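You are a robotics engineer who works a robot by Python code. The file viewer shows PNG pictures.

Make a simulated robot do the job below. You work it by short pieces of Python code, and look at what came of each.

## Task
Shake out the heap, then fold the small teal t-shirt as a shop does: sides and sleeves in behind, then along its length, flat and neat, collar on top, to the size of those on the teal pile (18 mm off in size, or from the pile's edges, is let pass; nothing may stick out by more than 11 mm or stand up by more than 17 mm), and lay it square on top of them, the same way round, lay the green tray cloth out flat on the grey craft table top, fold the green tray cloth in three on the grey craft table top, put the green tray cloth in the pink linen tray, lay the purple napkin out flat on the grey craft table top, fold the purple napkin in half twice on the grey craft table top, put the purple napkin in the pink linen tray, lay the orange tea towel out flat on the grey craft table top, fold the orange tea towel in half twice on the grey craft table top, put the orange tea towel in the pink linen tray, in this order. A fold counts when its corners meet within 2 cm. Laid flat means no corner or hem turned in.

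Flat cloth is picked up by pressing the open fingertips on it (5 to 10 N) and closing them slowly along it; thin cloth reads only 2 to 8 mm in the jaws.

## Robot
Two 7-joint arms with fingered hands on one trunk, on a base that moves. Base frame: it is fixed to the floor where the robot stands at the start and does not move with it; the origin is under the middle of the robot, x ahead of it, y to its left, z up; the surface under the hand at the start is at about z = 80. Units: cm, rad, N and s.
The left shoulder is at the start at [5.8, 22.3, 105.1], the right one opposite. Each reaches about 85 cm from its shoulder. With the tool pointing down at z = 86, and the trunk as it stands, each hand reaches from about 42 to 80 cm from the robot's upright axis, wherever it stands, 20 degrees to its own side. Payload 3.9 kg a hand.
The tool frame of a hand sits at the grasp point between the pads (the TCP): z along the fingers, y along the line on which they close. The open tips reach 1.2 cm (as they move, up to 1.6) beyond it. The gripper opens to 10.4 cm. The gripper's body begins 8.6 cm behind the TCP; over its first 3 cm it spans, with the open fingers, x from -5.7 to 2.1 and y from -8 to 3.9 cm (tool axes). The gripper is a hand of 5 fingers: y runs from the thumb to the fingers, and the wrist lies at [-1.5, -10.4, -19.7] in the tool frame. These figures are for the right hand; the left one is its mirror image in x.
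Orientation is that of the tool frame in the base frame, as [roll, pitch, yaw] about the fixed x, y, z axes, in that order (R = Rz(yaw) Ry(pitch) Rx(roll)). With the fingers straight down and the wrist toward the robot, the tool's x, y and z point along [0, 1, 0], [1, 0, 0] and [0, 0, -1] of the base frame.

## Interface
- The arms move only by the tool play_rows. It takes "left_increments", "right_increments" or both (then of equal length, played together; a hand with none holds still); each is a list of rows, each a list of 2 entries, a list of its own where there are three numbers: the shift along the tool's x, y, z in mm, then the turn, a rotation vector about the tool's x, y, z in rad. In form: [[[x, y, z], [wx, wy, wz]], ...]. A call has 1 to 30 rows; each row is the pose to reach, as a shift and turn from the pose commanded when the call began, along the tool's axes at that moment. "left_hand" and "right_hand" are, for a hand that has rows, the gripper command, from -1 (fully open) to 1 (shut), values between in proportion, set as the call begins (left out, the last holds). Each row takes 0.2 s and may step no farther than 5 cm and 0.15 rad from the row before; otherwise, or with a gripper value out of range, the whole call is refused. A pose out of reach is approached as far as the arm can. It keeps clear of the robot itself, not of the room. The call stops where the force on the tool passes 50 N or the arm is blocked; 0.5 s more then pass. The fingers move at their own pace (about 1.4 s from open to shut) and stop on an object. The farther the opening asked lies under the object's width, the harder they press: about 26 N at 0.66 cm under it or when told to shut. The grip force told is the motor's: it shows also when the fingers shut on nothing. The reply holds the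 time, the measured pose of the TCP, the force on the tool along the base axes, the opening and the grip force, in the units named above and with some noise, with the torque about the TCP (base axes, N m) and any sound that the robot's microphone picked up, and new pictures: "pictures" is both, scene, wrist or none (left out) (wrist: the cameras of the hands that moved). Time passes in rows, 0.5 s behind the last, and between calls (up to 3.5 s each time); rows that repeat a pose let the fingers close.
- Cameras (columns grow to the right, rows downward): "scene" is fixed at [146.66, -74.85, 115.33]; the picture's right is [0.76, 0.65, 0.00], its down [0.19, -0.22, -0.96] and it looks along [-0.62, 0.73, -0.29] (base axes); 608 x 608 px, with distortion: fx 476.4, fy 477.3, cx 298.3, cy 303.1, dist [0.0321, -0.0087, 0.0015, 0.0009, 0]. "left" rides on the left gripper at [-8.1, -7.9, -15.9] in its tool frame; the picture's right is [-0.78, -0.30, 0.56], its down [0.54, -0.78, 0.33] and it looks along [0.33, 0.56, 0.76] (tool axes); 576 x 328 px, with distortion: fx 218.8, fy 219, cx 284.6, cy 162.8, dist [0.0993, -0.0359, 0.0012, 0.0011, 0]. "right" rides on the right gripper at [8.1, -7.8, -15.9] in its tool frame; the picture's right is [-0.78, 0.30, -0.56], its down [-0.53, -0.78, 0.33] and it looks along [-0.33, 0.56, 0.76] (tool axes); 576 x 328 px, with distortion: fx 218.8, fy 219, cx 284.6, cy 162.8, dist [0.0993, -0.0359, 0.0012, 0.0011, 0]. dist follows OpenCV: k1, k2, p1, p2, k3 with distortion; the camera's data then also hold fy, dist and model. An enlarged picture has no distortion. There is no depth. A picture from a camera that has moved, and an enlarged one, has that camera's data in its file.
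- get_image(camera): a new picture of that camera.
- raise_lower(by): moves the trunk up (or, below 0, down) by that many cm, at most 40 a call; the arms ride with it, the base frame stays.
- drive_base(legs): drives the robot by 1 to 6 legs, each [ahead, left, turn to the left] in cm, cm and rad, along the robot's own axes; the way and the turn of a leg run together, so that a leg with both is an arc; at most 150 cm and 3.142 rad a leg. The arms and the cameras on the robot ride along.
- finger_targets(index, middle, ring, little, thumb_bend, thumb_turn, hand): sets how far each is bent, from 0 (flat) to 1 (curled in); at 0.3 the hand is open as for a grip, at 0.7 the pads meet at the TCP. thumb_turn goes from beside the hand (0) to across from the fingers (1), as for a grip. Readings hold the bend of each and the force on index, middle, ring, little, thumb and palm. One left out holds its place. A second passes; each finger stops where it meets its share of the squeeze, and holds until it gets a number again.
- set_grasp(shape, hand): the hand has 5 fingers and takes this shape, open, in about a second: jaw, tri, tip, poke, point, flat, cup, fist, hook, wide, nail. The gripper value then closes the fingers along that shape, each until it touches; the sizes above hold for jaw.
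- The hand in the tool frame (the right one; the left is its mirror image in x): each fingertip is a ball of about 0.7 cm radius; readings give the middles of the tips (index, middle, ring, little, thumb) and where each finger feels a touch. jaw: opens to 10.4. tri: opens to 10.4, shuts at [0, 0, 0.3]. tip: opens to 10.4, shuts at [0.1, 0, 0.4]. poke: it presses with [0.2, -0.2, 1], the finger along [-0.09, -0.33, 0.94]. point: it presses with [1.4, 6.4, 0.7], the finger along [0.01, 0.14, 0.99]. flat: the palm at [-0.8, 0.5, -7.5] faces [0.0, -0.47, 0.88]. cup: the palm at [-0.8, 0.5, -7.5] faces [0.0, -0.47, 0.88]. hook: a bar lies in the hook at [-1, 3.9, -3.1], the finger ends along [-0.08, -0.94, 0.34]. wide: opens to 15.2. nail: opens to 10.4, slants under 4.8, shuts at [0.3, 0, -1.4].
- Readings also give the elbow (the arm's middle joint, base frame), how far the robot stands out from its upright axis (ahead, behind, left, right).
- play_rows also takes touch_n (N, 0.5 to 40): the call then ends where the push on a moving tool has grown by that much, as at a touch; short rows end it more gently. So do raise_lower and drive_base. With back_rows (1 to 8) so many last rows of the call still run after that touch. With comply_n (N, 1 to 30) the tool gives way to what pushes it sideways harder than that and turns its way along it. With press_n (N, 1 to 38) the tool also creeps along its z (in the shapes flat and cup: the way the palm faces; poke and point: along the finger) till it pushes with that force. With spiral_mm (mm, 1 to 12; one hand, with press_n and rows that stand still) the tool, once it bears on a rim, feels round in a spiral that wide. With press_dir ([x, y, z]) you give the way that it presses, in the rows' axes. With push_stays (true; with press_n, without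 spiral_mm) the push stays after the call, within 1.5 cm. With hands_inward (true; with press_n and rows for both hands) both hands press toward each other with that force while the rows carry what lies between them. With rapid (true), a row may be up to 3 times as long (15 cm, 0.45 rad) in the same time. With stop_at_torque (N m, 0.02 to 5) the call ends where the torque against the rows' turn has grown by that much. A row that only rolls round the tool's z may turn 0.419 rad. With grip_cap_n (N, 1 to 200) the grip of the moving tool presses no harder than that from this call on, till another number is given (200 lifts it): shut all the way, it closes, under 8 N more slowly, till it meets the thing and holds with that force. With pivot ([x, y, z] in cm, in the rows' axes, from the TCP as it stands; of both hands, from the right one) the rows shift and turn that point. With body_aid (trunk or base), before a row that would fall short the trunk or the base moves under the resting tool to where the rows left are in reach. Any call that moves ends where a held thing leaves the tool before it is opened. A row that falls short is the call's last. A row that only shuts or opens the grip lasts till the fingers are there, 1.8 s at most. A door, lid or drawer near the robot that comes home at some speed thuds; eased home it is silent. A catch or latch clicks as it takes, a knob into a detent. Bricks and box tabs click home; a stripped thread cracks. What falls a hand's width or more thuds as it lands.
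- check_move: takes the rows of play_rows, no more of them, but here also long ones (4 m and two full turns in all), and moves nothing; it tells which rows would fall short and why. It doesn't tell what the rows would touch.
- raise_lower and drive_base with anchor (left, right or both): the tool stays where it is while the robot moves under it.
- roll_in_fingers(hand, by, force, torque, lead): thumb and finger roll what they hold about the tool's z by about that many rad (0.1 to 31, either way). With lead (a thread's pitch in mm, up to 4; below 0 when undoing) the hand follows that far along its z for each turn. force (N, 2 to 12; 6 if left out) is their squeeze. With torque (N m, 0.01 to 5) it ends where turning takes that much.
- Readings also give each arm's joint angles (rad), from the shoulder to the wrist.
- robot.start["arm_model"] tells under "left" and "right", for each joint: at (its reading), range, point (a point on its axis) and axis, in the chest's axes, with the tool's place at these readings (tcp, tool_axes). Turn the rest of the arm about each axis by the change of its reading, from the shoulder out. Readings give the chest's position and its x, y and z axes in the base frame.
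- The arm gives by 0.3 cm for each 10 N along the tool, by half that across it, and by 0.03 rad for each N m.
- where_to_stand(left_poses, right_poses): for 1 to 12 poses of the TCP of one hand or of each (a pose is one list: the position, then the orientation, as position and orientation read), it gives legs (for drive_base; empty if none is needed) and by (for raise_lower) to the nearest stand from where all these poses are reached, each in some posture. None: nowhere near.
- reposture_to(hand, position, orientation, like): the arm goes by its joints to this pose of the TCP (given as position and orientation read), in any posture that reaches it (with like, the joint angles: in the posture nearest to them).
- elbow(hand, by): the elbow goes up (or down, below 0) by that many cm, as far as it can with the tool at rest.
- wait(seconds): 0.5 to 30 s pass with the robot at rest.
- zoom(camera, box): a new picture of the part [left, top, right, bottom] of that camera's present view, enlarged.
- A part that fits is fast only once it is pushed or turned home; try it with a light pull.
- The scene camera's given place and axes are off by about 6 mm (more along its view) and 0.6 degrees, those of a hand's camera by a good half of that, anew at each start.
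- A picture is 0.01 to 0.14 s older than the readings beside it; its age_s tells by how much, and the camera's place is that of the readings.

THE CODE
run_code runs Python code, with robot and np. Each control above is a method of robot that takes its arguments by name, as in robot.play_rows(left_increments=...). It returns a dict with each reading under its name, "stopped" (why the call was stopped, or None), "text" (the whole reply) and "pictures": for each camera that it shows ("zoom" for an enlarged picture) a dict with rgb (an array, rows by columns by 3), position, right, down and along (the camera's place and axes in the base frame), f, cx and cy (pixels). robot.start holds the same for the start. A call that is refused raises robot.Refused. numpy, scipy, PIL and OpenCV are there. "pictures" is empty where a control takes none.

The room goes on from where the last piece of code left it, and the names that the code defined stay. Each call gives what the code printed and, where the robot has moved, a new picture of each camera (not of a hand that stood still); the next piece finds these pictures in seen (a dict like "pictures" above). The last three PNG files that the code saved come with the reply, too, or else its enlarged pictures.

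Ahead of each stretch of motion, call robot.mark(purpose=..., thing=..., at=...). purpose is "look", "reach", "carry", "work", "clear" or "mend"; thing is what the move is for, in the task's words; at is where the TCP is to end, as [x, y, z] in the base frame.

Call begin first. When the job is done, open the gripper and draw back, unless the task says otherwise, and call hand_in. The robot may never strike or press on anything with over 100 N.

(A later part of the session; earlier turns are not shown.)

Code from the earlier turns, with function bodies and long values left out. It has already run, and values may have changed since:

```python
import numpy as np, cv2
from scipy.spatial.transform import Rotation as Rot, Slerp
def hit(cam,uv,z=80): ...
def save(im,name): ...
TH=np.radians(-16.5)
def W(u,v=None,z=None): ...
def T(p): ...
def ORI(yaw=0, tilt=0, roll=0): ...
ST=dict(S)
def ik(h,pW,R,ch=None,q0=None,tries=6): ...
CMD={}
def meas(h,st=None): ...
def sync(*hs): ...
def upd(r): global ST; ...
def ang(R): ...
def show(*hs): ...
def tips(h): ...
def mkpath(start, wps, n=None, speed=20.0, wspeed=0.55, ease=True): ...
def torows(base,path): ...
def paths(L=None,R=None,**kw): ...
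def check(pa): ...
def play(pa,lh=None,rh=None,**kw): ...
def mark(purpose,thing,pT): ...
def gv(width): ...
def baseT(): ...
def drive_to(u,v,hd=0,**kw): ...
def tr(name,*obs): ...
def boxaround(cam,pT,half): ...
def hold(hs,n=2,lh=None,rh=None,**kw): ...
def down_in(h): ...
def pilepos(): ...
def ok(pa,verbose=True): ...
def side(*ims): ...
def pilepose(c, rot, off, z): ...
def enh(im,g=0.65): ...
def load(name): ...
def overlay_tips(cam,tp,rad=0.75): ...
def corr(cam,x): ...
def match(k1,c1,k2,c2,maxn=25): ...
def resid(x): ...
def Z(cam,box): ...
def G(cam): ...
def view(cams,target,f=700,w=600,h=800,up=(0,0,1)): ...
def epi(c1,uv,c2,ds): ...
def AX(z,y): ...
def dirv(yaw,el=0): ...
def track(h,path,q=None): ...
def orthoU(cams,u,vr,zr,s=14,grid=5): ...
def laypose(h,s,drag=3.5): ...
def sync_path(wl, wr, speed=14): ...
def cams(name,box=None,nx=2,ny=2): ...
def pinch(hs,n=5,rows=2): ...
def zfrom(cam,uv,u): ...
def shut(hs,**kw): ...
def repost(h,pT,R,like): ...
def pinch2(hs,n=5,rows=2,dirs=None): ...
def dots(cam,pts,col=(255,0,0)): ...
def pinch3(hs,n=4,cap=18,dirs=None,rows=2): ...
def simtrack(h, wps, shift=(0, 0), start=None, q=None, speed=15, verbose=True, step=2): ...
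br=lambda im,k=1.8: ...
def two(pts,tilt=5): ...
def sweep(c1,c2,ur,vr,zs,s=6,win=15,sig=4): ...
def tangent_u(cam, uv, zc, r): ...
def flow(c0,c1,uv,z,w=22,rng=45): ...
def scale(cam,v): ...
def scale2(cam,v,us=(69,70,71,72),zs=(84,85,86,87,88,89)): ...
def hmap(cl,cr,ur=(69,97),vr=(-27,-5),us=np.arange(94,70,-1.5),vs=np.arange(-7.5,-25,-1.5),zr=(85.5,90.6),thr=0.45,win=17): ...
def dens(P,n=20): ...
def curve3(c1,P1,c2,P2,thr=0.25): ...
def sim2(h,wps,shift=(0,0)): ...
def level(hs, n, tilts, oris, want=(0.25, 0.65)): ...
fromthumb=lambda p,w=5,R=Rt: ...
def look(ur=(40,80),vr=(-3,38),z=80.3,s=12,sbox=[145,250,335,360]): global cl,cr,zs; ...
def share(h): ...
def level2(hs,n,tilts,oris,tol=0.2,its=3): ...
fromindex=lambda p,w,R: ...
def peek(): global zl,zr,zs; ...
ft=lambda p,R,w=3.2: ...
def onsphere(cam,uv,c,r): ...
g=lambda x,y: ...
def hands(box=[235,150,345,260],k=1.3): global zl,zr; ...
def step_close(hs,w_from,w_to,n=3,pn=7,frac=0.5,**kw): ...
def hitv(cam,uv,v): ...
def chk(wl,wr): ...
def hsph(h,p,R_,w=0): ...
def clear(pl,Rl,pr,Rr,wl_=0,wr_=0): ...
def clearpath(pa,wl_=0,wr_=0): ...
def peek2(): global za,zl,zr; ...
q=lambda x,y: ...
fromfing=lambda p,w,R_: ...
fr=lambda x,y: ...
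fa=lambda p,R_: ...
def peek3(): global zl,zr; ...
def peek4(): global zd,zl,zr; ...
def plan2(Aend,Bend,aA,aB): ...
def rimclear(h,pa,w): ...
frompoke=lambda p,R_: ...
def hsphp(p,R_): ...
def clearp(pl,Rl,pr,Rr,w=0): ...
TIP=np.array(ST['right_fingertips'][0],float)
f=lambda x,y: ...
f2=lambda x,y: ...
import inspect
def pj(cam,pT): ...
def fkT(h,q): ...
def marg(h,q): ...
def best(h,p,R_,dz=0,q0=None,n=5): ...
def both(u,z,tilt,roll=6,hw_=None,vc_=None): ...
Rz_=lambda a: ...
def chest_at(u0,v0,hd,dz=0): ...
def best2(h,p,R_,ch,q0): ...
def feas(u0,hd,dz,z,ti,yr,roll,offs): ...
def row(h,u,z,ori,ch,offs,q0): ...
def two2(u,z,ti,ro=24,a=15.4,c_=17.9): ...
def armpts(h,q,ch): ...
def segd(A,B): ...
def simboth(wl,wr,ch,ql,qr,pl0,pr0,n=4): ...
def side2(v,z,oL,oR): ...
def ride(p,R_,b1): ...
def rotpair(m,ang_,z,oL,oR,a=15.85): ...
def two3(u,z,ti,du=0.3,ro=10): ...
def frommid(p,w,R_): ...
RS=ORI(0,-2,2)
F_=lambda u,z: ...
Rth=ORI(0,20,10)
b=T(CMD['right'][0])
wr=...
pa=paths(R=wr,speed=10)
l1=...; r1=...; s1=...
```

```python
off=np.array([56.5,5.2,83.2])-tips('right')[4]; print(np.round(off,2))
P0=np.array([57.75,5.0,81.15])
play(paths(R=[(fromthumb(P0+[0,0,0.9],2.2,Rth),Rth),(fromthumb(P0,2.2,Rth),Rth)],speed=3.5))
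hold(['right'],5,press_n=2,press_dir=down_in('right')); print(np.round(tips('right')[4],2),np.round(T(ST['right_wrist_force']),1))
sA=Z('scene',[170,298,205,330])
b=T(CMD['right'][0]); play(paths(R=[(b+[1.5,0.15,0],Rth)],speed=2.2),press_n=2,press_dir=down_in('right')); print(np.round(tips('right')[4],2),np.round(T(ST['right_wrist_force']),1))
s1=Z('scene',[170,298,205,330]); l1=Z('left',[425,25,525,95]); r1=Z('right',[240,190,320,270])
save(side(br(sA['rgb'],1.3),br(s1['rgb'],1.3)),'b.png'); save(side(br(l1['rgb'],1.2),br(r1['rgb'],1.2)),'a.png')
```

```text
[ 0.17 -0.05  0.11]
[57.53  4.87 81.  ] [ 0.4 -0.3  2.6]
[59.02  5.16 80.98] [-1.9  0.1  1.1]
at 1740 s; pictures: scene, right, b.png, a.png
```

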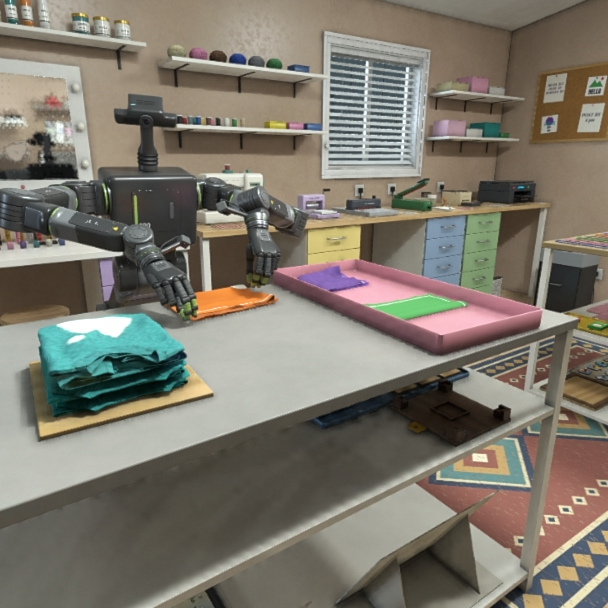

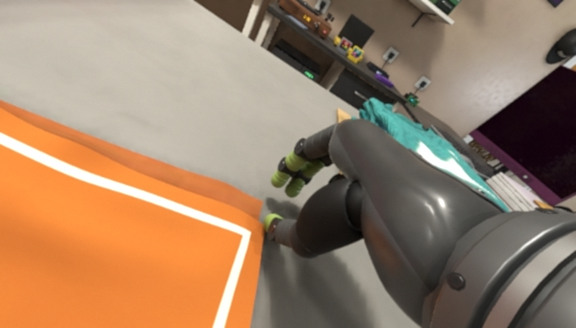

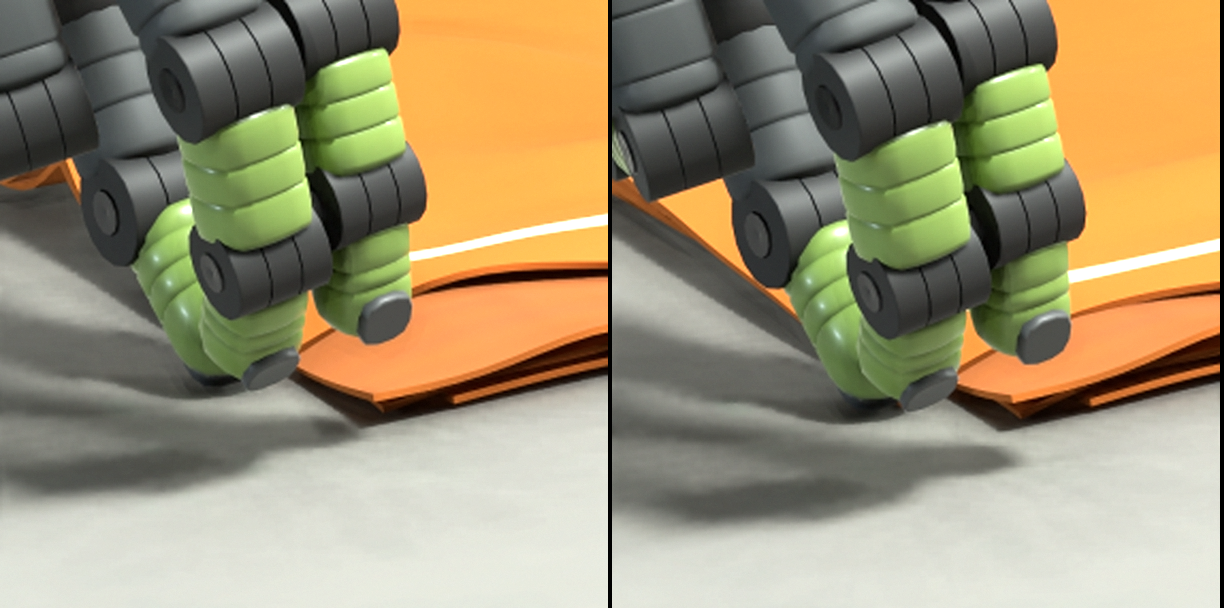

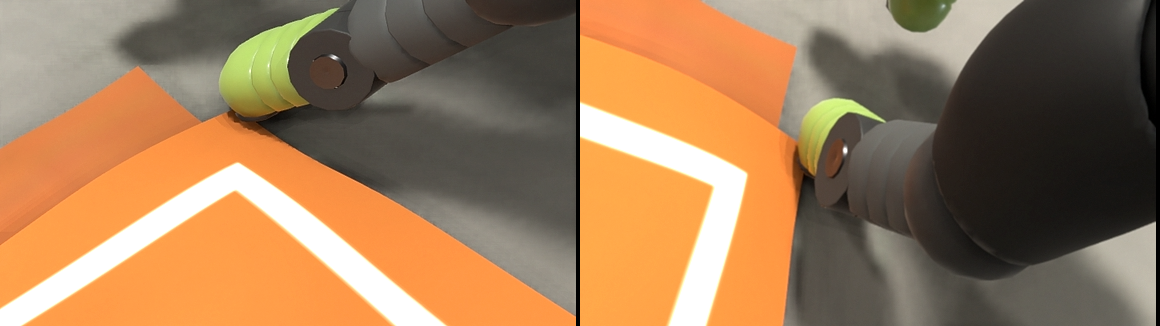

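```python
b=T(CMD['right'][0]); play(paths(R=[(b+[2.15,0.55,0],Rth)],speed=2.2),press_n=2,press_dir=down_in('right')); print(np.round(tips('right')[4],2),np.round(T(ST['right_wrist_force']),1))
s1=Z('scene',[155,283,215,333]); l1=Z('left',[405,20,505,90]); r1=Z('right',[240,190,320,270]); s2=Z('scene',[240,272,290,312])
save(side(br(s1['rgb'],1.3),br(s2['rgb'],1.3)),'b.png'); save(side(br(l1['rgb'],1.2),br(r1['rgb'],1.2)),'a.png')
```

```text
[61.22  5.76 81.  ] [-0.7  0.7  2.4]
at 1742 s; pictures: scene, right, b.png, a.png
```

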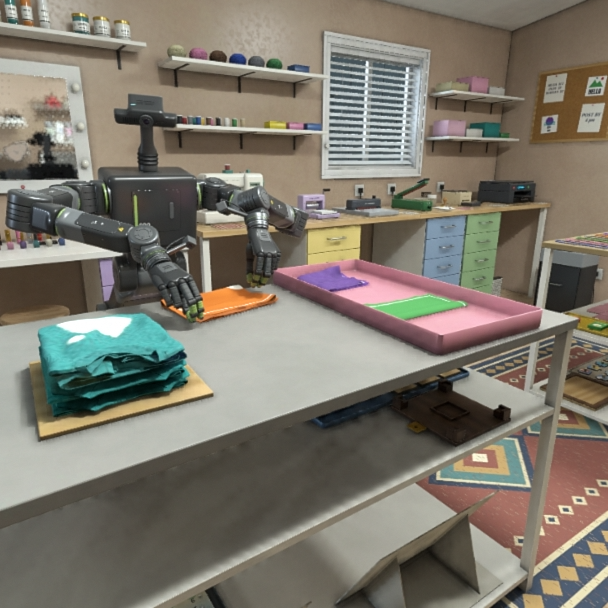

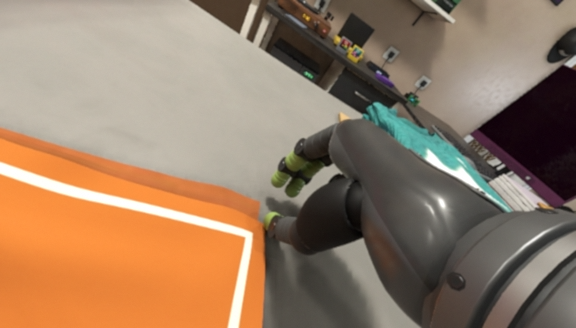

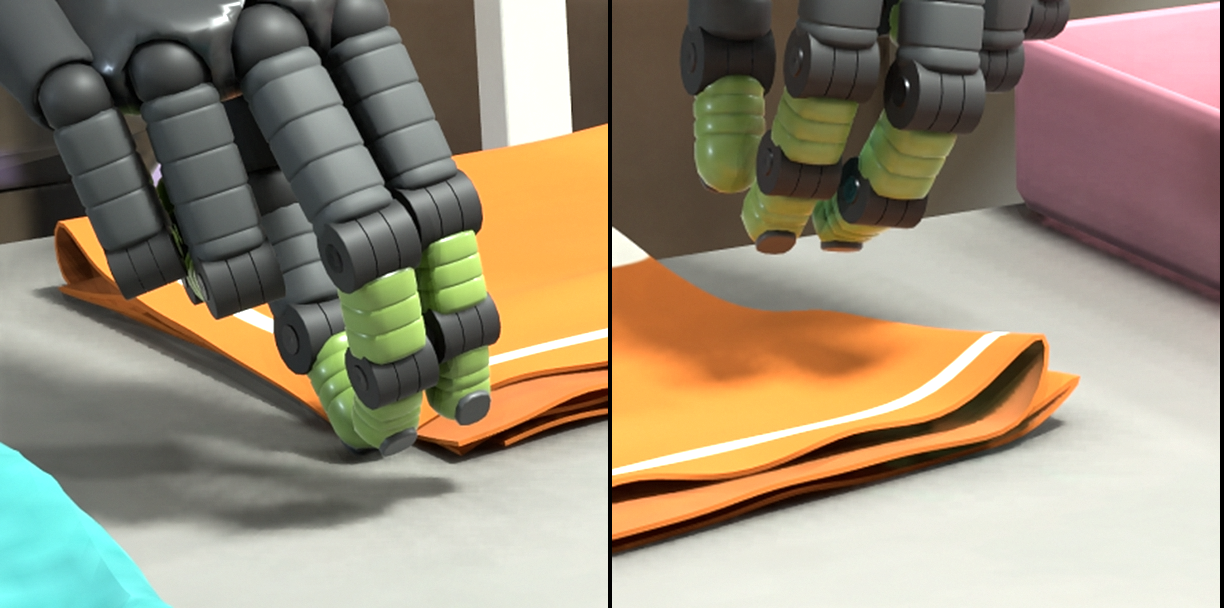

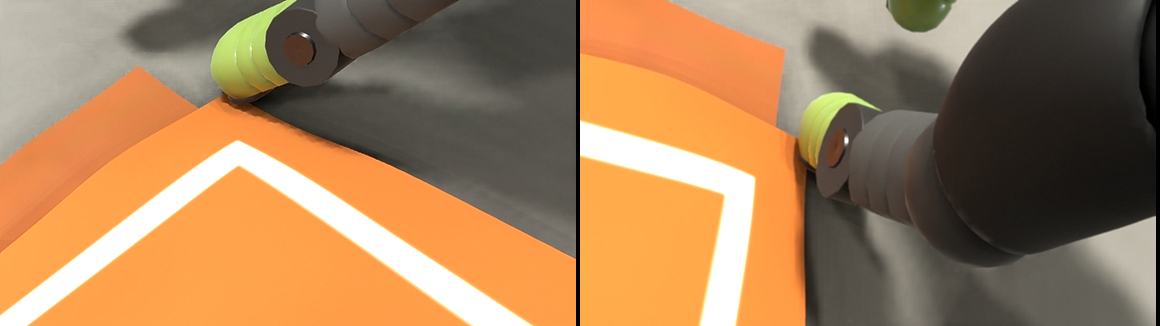

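```python
T2=tr('C2',(s1,(459,443)),(l1,(139,67)),(r1,(785-580,49))); Sc=tr('stripe corner',(l1,(238,141)),(r1,(755-580,177)))
print('C1',np.round(T(hit(s1,(461,454),80.1)),1),'C3',np.round(T(hit(s1,(505,446),80.05)),1))
for uv in [(200,110),(150,138),(100,165),(50,205),(0,250)]: print('top far edge',np.round(T(hit(l1,uv,80.8)),1))
for uv in [(100,95),(50,128),(0,165)]: print('2nd far edge',np.round(T(hit(l1,uv,80.6)),1))
```

```text
C2 [63.1   7.25 80.44] [0.09 0.14 0.09]
stripe corner [59.65  7.16 80.78] [0.08 0.08]
C1 [63.   7.4 80.1] C3 [62.9  8.5 80. ]
top far edge [60.8  7.2 80.8]
top far edge [60.8  8.4 80.8]
top far edge [60.8  9.5 80.8]
top far edge [60.5 10.9 80.8]
top far edge [60.2 12.3 80.8]
2nd far edge [62.7  8.3 80.6]
2nd far edge [62.6  9.6 80.6]
2nd far edge [62.4 11.  80.6]
at 1742 s; pictures: none, as the robot has not moved
```

```python
import inspect
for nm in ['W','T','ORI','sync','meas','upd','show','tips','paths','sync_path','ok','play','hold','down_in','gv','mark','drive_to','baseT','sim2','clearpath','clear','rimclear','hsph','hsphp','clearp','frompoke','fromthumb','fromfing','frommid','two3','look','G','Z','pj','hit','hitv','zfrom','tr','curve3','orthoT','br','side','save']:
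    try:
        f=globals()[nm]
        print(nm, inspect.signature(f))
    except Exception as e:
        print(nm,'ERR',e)
print(TIP)
show()
```

```text
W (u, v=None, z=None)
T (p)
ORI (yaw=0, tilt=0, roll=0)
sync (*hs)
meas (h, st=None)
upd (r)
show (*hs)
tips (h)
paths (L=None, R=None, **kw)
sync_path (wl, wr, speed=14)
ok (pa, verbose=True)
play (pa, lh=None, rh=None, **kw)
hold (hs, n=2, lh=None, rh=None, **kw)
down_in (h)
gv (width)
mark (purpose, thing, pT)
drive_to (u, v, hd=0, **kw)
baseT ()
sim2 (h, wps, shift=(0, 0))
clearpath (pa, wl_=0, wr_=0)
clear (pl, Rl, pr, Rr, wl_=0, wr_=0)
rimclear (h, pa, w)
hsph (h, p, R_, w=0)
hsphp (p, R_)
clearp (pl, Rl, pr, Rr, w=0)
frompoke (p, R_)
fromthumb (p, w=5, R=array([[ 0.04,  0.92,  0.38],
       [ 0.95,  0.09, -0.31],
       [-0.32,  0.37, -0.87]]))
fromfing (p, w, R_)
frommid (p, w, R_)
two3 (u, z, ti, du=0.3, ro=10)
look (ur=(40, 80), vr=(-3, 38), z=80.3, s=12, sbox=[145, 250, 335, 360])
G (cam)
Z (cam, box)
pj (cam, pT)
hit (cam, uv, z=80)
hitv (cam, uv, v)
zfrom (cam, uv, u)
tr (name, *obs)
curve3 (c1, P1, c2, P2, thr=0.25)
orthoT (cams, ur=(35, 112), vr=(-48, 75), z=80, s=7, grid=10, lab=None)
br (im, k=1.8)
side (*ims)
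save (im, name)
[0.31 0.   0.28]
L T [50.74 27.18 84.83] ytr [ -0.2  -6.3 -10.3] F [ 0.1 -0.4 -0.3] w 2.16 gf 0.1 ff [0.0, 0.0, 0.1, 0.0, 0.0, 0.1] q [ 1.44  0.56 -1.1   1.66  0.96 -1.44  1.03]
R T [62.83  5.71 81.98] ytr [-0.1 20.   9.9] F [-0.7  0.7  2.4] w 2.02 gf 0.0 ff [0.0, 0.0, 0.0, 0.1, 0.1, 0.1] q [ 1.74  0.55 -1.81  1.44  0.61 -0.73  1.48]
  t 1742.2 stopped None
at 1742 s; pictures: none, as the robot has not moved
```

```python
cs=G('scene'); cl=G('left'); cr=G('right')
save(side(cl['rgb'],cr['rgb']),'a.png')
im=look()
print(type(im))
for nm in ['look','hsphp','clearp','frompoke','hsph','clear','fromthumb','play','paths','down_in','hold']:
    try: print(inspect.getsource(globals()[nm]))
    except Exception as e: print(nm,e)
```

```text
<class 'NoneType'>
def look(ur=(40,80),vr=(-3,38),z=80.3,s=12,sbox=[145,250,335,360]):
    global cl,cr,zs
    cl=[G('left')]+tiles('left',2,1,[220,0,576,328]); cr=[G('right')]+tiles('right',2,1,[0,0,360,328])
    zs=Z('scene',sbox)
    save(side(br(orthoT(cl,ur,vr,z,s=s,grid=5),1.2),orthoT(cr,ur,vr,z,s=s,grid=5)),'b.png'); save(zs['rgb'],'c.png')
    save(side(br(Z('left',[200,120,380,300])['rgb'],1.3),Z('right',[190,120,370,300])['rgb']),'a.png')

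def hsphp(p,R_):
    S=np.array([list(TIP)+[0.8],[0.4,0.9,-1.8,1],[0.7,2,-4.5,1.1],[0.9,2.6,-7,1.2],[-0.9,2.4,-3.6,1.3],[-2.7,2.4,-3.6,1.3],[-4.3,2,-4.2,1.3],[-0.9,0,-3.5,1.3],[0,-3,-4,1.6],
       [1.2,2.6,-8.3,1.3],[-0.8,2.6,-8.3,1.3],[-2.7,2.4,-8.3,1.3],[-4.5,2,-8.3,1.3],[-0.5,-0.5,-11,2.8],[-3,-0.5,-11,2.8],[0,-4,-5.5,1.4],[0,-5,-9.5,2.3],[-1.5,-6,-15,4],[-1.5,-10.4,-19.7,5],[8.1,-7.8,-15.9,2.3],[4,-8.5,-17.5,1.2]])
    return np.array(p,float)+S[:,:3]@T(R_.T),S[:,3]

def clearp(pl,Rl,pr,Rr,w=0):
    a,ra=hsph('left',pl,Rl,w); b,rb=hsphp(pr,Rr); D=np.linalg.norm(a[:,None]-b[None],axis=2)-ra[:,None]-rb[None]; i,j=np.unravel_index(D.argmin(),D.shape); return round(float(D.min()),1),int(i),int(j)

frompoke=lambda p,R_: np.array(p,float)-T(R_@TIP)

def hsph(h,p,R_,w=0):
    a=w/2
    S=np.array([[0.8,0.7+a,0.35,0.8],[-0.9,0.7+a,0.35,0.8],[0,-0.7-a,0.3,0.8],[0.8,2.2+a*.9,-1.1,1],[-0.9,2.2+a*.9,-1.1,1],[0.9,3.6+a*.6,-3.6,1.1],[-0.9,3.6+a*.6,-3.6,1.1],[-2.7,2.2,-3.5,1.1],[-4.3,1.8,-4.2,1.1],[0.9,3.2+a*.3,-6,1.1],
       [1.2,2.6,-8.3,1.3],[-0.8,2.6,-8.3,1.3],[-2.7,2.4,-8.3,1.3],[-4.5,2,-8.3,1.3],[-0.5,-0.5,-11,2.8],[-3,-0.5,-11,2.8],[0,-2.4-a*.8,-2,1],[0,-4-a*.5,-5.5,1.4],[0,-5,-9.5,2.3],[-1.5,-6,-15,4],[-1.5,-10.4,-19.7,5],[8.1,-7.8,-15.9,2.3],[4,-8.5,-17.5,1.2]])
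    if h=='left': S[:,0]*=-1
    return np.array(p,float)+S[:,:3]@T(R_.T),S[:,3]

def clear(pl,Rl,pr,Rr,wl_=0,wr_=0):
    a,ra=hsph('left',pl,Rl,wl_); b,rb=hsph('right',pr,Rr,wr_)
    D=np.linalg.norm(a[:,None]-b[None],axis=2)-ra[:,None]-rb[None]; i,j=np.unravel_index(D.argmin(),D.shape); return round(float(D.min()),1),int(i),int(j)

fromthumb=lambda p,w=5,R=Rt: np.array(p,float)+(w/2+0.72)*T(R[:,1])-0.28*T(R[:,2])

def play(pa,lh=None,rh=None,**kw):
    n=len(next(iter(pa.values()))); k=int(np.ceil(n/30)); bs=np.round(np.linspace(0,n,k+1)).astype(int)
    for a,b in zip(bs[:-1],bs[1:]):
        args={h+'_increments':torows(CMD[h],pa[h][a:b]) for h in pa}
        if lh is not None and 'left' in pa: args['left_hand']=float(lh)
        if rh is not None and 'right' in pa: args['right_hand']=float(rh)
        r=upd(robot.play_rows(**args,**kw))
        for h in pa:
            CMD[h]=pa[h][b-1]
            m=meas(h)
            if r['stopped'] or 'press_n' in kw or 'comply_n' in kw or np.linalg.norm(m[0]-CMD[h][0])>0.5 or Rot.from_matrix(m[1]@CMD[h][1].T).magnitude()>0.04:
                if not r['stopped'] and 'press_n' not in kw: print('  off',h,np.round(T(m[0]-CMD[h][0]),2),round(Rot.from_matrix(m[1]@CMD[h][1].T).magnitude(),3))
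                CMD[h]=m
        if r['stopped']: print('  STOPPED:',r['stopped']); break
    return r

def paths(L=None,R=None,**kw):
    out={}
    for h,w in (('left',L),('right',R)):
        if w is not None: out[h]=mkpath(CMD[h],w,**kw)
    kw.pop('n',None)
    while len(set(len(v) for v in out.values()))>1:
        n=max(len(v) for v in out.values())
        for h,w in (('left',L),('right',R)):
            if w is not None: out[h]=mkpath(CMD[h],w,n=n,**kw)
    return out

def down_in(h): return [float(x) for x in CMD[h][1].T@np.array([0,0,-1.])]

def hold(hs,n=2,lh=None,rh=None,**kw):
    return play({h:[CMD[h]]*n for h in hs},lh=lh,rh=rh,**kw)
at 1742 s; pictures: b.png, c.png, a.png
```

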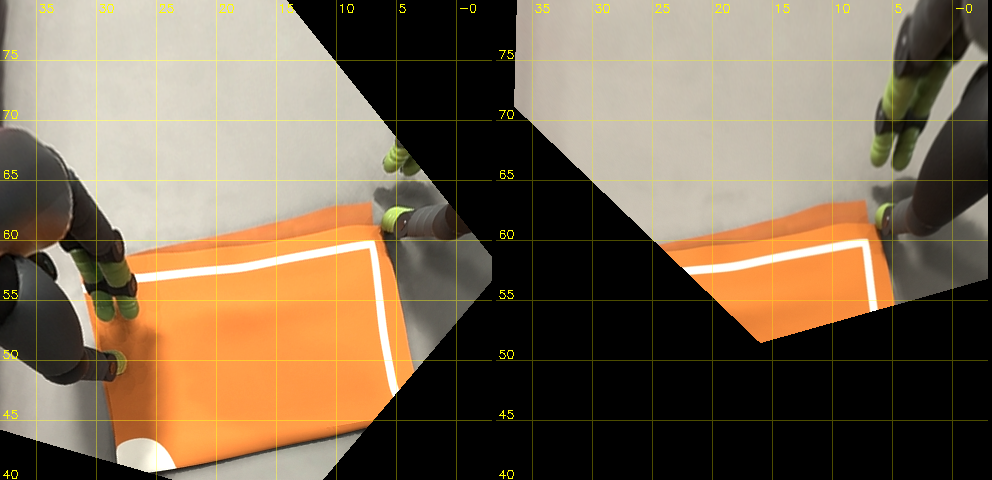

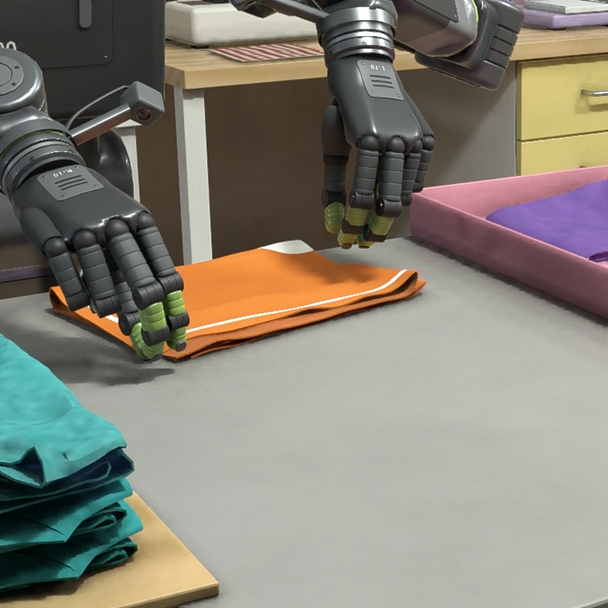

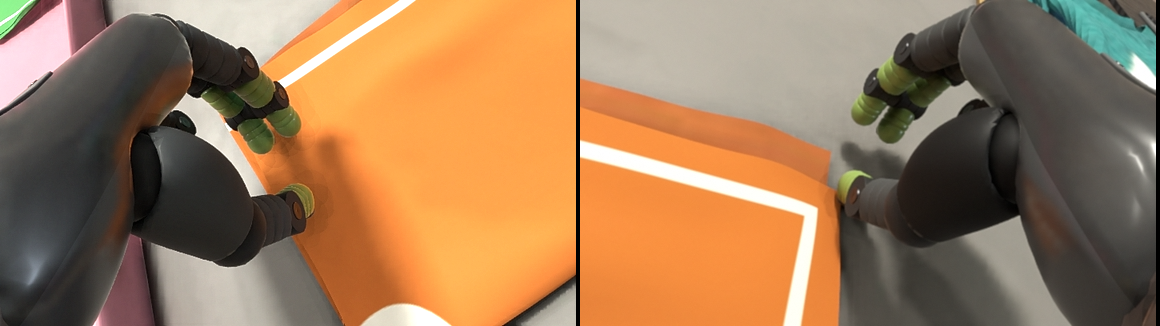

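```python
print(pj('scene',(44.5,3.5,80.5)) if False else '')
p=pj(cs,(44.5,3.5,80.5)); print(p)
z1=Z('scene',[150,285,210,345]); 
z2=Z('left',[440,130,576,266]); z3=Z('left',[400,200,528,328])
save(side(br(z1['rgb'],1.2)),'a.png'); save(side(z2['rgb'],z3['rgb']),'b.png')
```

```text
[158.3 303.9]
at 1742 s; pictures: a.png, b.png
```

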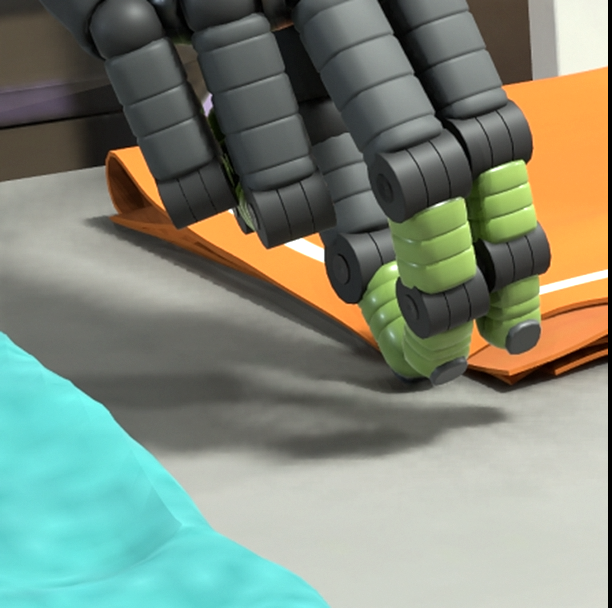

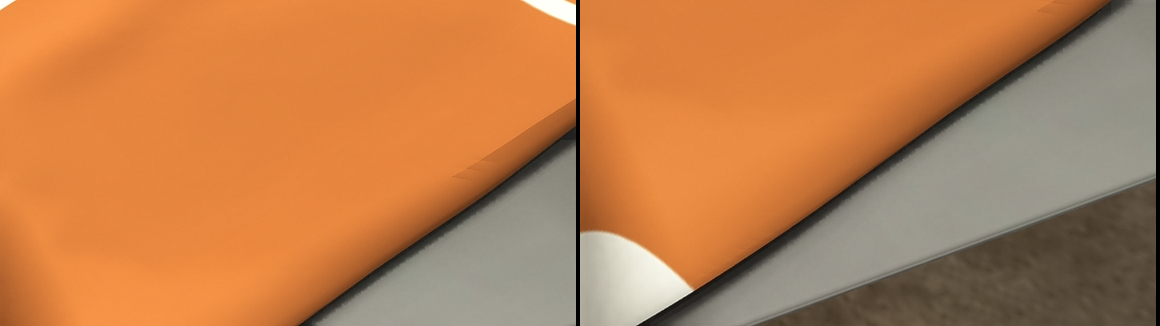

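```python
TIPL=TIP*np.array([-1,1,1])
frompokeL=lambda p,R_: np.array(p,float)-T(R_@TIPL)
def hsphpL(p,R_):
    S=np.array([list(TIP)+[0.8],[0.4,0.9,-1.8,1],[0.7,2,-4.5,1.1],[0.9,2.6,-7,1.2],[-0.9,2.4,-3.6,1.3],[-2.7,2.4,-3.6,1.3],[-4.3,2,-4.2,1.3],[-0.9,0,-3.5,1.3],[0,-3,-4,1.6],
       [1.2,2.6,-8.3,1.3],[-0.8,2.6,-8.3,1.3],[-2.7,2.4,-8.3,1.3],[-4.5,2,-8.3,1.3],[-0.5,-0.5,-11,2.8],[-3,-0.5,-11,2.8],[0,-4,-5.5,1.4],[0,-5,-9.5,2.3],[-1.5,-6,-15,4],[-1.5,-10.4,-19.7,5],[8.1,-7.8,-15.9,2.3],[4,-8.5,-17.5,1.2]])
    S[:,0]*=-1
    return np.array(p,float)+S[:,:3]@T(R_.T),S[:,3]
def clearpL(pl,Rl,pr,Rr,w=2.2):
    a,ra=hsphpL(pl,Rl); b,rb=hsph('right',pr,Rr,w); D=np.linalg.norm(a[:,None]-b[None],axis=2)-ra[:,None]-rb[None]; i,j=np.unravel_index(D.argmin(),D.shape); return round(float(D.min()),1),int(i),int(j)
pr0=T(CMD['right'][0]); print(pr0, tips('right'))
rp=[pr0,pr0+[1.4,0.1,0],pr0+[2.7,0.2,0],pr0+[2.7,1.6,0]]
res=[]
for pin in [(62.2,10.5,81.1),(62.0,12,81.1)]:
  for yw in (-40,-20,0,20):
    for ti in (-15,0,15):
        for ro in (-20,-30,-40):
            R_=ORI(yw,ti,ro); p=frompokeL(pin,R_)
            c=min(clearpL(p,R_,q,CMD['right'][1]) for q in rp)
            a,ra=hsphpL(p,R_); zc=(a[1:,2]-ra[1:]).min()
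            wr=p+T(R_@np.array([1.5,-10.4,-19.7])); sh=np.array([-8.95+5.9,17.43+22.3,105])
            res.append((pin[1],yw,ti,ro,c,round(zc,1),round(np.linalg.norm(wr-sh),1)))
for r in res:
    if r[4][0]>0.8 and r[6]<62: print(r)
```

```text
[62.83  5.71 81.98] [[64.63  6.64 82.36]
 [64.74  4.98 82.09]
 [60.41  2.28 86.39]
 [60.23  1.01 86.8 ]
 [61.22  5.76 81.  ]]
(10.5, -20, 15, -40, (1.6, 19, 21), np.float64(80.8), np.float64(59.7))
(10.5, 0, -15, -40, (2.0, 0, 2), np.float64(79.7), np.float64(61.2))
(10.5, 20, -15, -40, (2.0, 0, 2), np.float64(79.7), np.float64(57.8))
(12, -40, 15, -20, (1.4, 19, 21), np.float64(82.3), np.float64(61.1))
(12, -20, 0, -30, (1.1, 19, 21), np.float64(81.4), np.float64(61.2))
(12, -20, 0, -40, (3.4, 19, 21), np.float64(80.3), np.float64(61.9))
(12, -20, 15, -40, (3.1, 19, 21), np.float64(80.8), np.float64(59.3))
(12, 0, -15, -30, (3.4, 0, 2), np.float64(80.8), np.float64(61.7))
(12, 0, -15, -40, (3.4, 0, 2), np.float64(79.7), np.float64(60.7))
(12, 20, -15, -20, (1.0, 17, 21), np.float64(81.7), np.float64(61.1))
(12, 20, -15, -30, (2.0, 17, 21), np.float64(80.8), np.float64(59.0))
(12, 20, -15, -40, (2.8, 19, 21), np.float64(79.7), np.float64(57.2))
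at 1742 s; pictures: none, as the robot has not moved
```

```python
th0=np.array([61.22,5.76,81.0])
Rr=[ORI(0,20,10),ORI(0,20,16),ORI(0,20,22),ORI(0,20,24)]
tp=[th0,th0+[1.4,0.1,0],th0+[2.7,0.2,0],th0+[2.7,1.6,0]]
print(fromthumb(th0,2.1,Rr[0]))
res=[]
for pin in [(62.2,10.5,81.1),(62.0,12,81.1)]:
  for yw in (-40,-30,-20,-10,0,10,20):
    for ti in (-15,-7,0,7,15):
        for ro in (-10,-15,-20,-25,-30):
            R_=ORI(yw,ti,ro); p=frompokeL(pin,R_)
            c=min(clearpL(p,R_,fromthumb(q,2.1,Q),Q) for q,Q in zip(tp,Rr))
            a,ra=hsphpL(p,R_); zc=(a[2:,2]-ra[2:]).min()
            wr=p+T(R_@np.array([1.5,-10.4,-19.7])); sh=np.array([-8.95+5.9,17.43+22.3,105])
            res.append((pin[1],yw,ti,ro,c,round(float(zc),1),round(float(np.linalg.norm(wr-sh)),1)))
for r in res:
    if r[4][0]>1.2 and r[6]<62 and r[5]>81.5: print(r)
```

```text
[62.79  5.71 81.86]
(10.5, -40, 15, -20, (1.9, 19, 21), 82.5, 61.6)
(10.5, -30, 7, -25, (1.8, 19, 21), 82.1, 61.7)
(10.5, -30, 15, -25, (1.3, 19, 21), 82.3, 60.0)
(10.5, -30, 15, -30, (2.0, 0, 2), 81.8, 60.8)
(10.5, -20, 0, -25, (1.7, 19, 21), 81.9, 61.5)
(10.5, -20, 7, -30, (1.6, 19, 21), 81.6, 60.0)
(10.5, -10, -7, -25, (2.0, 0, 2), 81.7, 61.8)
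(10.5, 0, -7, -20, (1.4, 19, 21), 82.1, 60.9)
(10.5, 0, -7, -25, (1.8, 19, 21), 81.7, 60.4)
(10.5, 10, -7, -20, (1.6, 18, 21), 82.1, 60.2)
(10.5, 10, -7, -25, (1.6, 19, 21), 81.7, 59.4)
(10.5, 20, -15, -20, (2.0, 0, 2), 81.7, 61.9)
(12, -40, 7, -15, (1.5, 19, 21), 83.0, 61.9)
(12, -40, 15, -15, (1.8, 19, 21), 82.6, 60.1)
(12, -40, 15, -20, (3.2, 19, 21), 82.5, 61.1)
(12, -30, 7, -20, (1.4, 19, 21), 82.7, 60.6)
(12, -30, 7, -25, (2.8, 19, 21), 82.1, 61.2)
(12, -30, 7, -30, (3.4, 0, 2), 81.6, 61.9)
(12, -30, 15, -25, (2.7, 19, 21), 82.3, 59.5)
(12, -30, 15, -30, (3.4, 0, 2), 81.8, 60.4)
(12, -20, 0, -20, (1.4, 19, 21), 82.4, 60.7)
(12, -20, 0, -25, (2.6, 19, 21), 81.9, 60.9)
(12, -20, 7, -25, (1.3, 19, 21), 82.1, 59.1)
(12, -20, 7, -30, (2.6, 19, 21), 81.6, 59.5)
(12, -20, 15, -30, (2.1, 19, 21), 81.8, 57.9)
(12, -10, -7, -20, (1.8, 19, 21), 82.1, 61.4)
(12, -10, -7, -25, (2.9, 19, 21), 81.7, 61.2)
(12, -10, 0, -25, (1.6, 19, 21), 81.9, 59.1)
(12, 0, -7, -20, (1.6, 19, 21), 82.1, 60.3)
(12, 0, -7, -25, (2.3, 19, 21), 81.7, 59.8)
(12, 10, -15, -20, (3.4, 0, 2), 81.7, 61.8)
(12, 10, -7, -10, (1.5, 18, 21), 82.8, 61.3)
(12, 10, -7, -15, (1.6, 19, 21), 82.5, 60.4)
(12, 10, -7, -20, (1.6, 19, 21), 82.1, 59.5)
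(12, 10, -7, -25, (1.9, 19, 21), 81.7, 58.7)
(12, 20, -15, -20, (3.2, 18, 21), 81.7, 61.1)
(12, 20, -7, -25, (1.7, 18, 21), 81.7, 58.1)
at 1742 s; pictures: none, as the robot has not moved
```

```python
Rp=ORI(-30,15,-25); pin=np.array([62.2,11,81.1])
pA=frompokeL(pin+[0,0,1.3],Rp)
print(sim2('left',[((57,19,85.5),ORI(-15,5,-18)),(pA,Rp)]))
pa=paths(L=[((57.5,18.5,85.3),ORI(-17,6,-19)),(pA,Rp)],speed=12)
print(min(clearpL(T(a[0]),a[1],T(CMD['right'][0]),CMD['right'][1]) for a in pa['left']))
if ok(pa):
    mark('mend','orange tea towel',pA)
    upd(robot.set_grasp(shape='poke',hand='left')); sync('left')
    pa=paths(L=[((57.5,18.5,85.3),ORI(-17,6,-19)),(pA,Rp)],speed=12)
    play(pa); show(); print(tips('left'))
    look(ur=(50,72),vr=(-2,20),z=80.3,s=22,sbox=[165,290,265,390])
```

```text
(np.float64(0.0), array([ 1.38,  0.11, -1.1 ,  0.84,  0.95, -1.38, -0.03]), array([ 1.44,  0.53, -0.94,  1.6 ,  1.35, -0.8 ,  0.98]), array([ 1.38,  0.11, -0.94,  0.84,  1.35, -0.8 , -0.03]), array([28., 42., 94.]))
(2.1, 19, 21)
OK
L T [62.61 11.28 82.64] ytr [-29.8  15.1 -25.2] F [-0.3 -0.1 -0.8] w 0.0 gf 0.2 ff [0.0, 0.1, 0.0, 0.1, 0.0, 0.0] q [ 1.38  0.12 -0.94  0.85  1.34 -0.8  -0.01]
R T [62.8   5.7  81.79] ytr [-0.2 20.  10. ] F [0.6 1.6 4.3] w 2.3 gf 0.1 ff [0.0, 0.0, 0.0, 0.0, 0.0, 0.0] q [ 1.74  0.55 -1.81  1.44  0.61 -0.73  1.48]
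  t 1746.7 stopped None
[[62.52 10.81 82.43]
 [62.82 14.4  86.19]
 [63.36 16.11 86.3 ]
 [63.99 17.34 86.33]
 [62.   12.93 86.32]]
at 1747 s; pictures: scene, left, b.png, c.png, a.png
```

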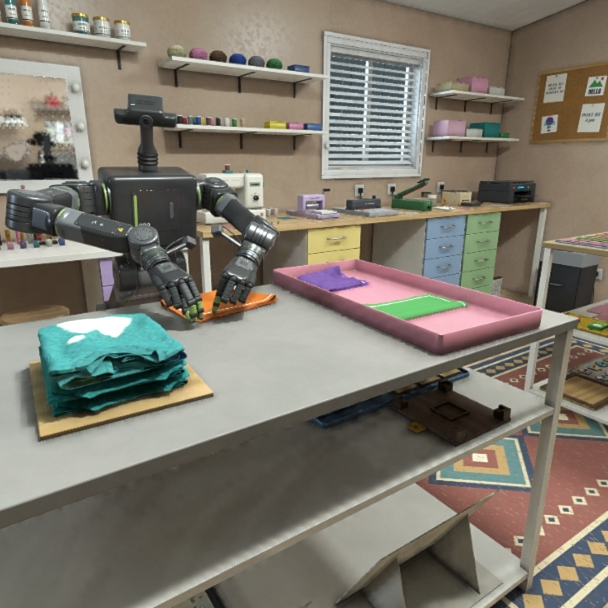

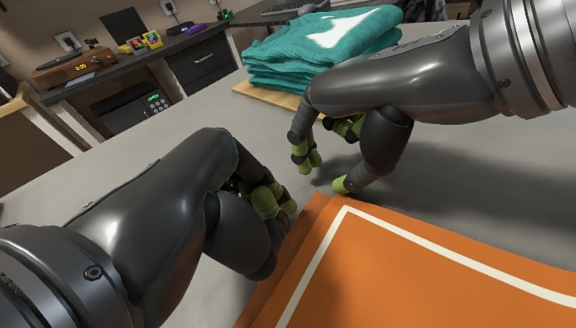

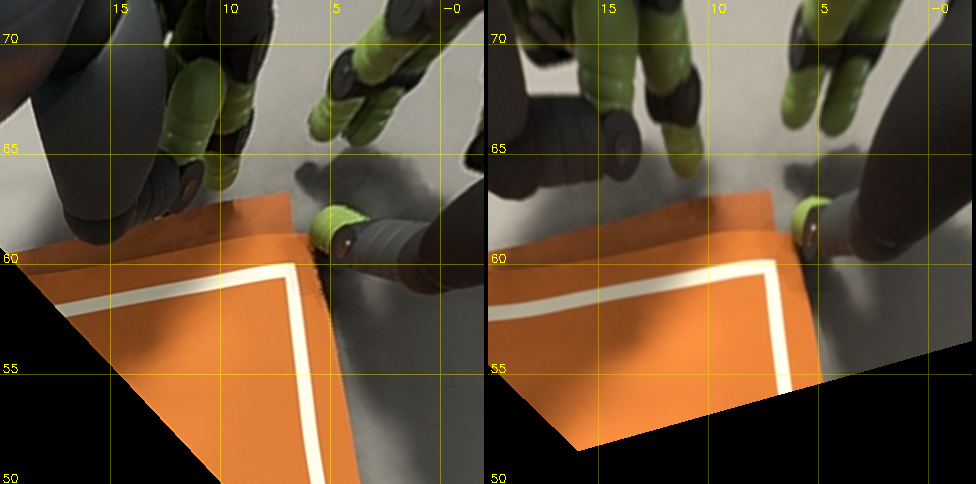

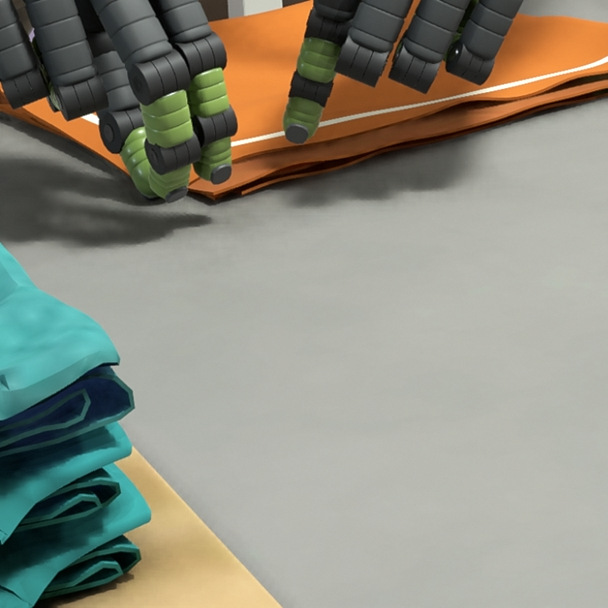

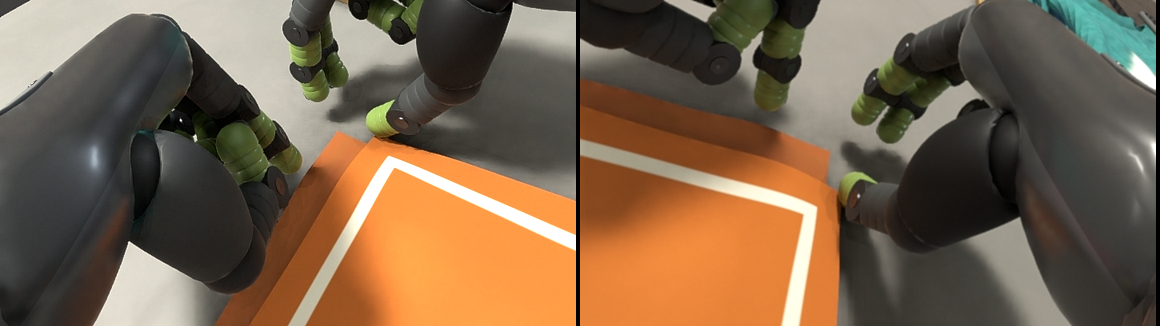

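```python
off=tips('left')[0]-T(CMD['left'][0]); print(off)
tgt=np.array([61.95,10.5,81.3])-off
mark('mend','orange tea towel',tgt)
play(paths(L=[(tgt+[0,0,0.6],Rp),(tgt,Rp)],speed=4)); show('left'); print(tips('left')[0])
hold(['left'],6,press_n=4,press_dir=down_in('left'),push_stays=True); show(); print(tips('left')[0])
look(ur=(50,72),vr=(-2,20),z=80.3,s=22,sbox=[165,290,265,390])
```

```text
[ 0.15 -0.55 -0.09]
L T [62.08 11.17 81.49] ytr [-29.8  15.1 -25.2] F [ 1.  -0.1 -0.6] w 0.0 gf 0.0 ff [0.1, 0.0, 0.0, 0.0, 0.1, 0.0] q [ 1.35  0.13 -0.94  0.87  1.32 -0.79 -0.  ]
  t 1748.4 stopped None
[62.   10.71 81.28]
L T [62.16 11.1  81.19] ytr [-29.6  15.3 -25.4] F [ 0.1 -1.2  5. ] w 0.0 gf 0.0 ff [0.1, 0.1, 0.0, 0.0, 0.0, 0.1] q [ 1.34  0.12 -0.94  0.86  1.33 -0.78 -0.02]
R T [62.87  5.6  82.03] ytr [-0.2 20.  10. ] F [0.  0.9 3.2] w 2.16 gf 0.1 ff [0.0, 0.1, 0.0, 0.1, 0.1, 0.0] q [ 1.74  0.55 -1.81  1.44  0.61 -0.73  1.48]
  t 1750.0 stopped None
[62.   10.8  81.05]
at 1750 s; pictures: scene, left, b.png, c.png, a.png
```

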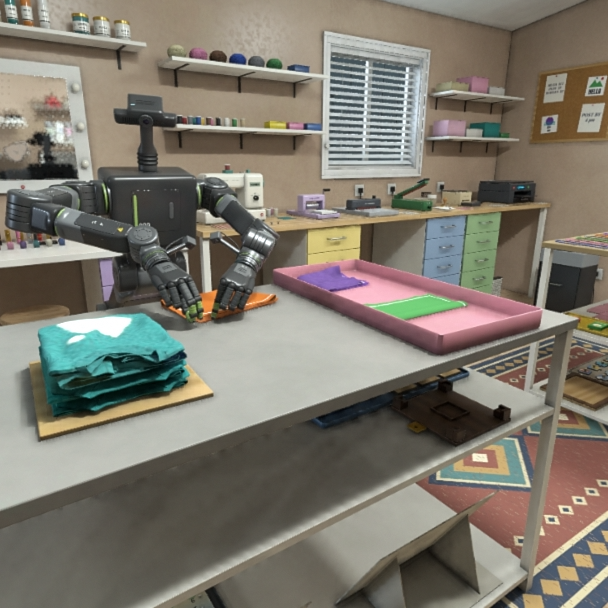

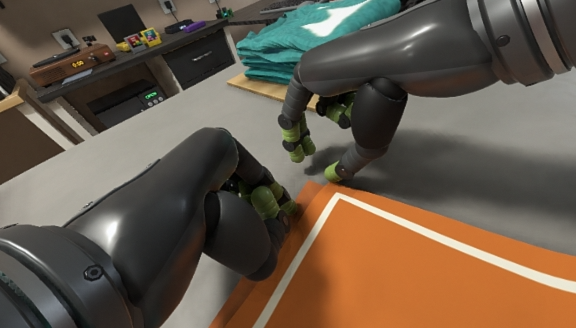

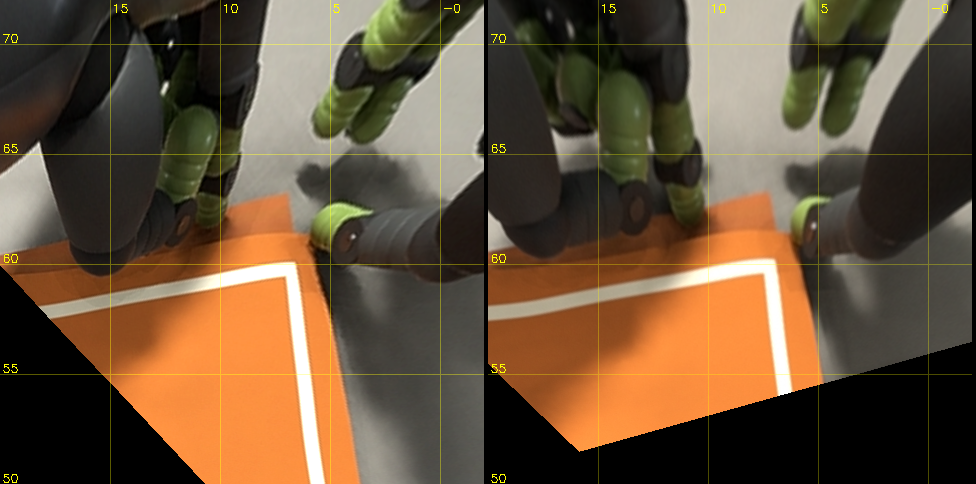

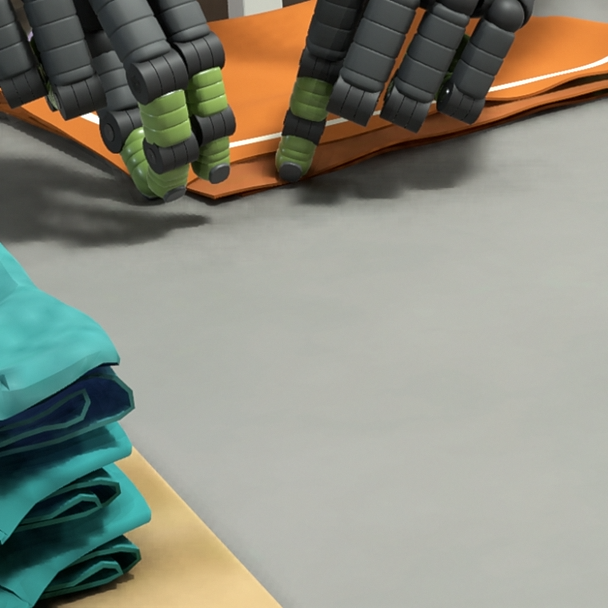

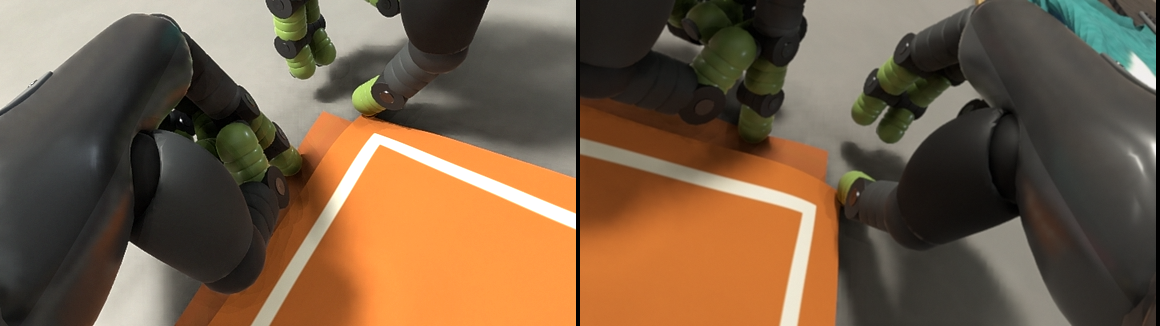

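```python
pl=T(CMD['left'][0]); pr=T(CMD['right'][0]); Rth=CMD['right'][1]
for d in ([0,0,0],[1.4,0.1,0],[2.7,0.2,0],[2.7,1.6,0]): print(clearpL(pl,CMD['left'][1],pr+d,Rth))
mark('mend','orange tea towel',pr+[1.6,0.15,0])
play(paths(R=[(pr+[1.6,0.15,0],Rth)],n=7),press_n=3,press_dir=down_in('right')); show(); print(tips('right')[4])
look(ur=(40,70),vr=(-2,32),z=80.3,s=14,sbox=[150,270,290,380])
```

```text
(1.4, 19, 21)
(1.1, 19, 21)
(1.1, 19, 21)
(-0.2, 19, 21)
L T [62.13 11.11 81.17] ytr [-29.6  15.2 -25.3] F [ 0.2 -1.2  4. ] w 0.0 gf 0.0 ff [0.0, 0.1, 0.0, 0.1, 0.0, 0.0] q [ 1.34  0.12 -0.94  0.87  1.33 -0.78 -0.01]
R T [64.5   5.65 81.94] ytr [-0.3 20.   9.9] F [ 0.2 -0.3  1.2] w 2.21 gf 0.1 ff [0.0, 0.0, 0.0, 0.0, 0.1, 0.0] q [ 1.74  0.51 -1.81  1.35  0.65 -0.69  1.43]
  t 1751.9 stopped None
[62.66  5.67 80.92]
at 1752 s; pictures: scene, right, b.png, c.png, a.png
```

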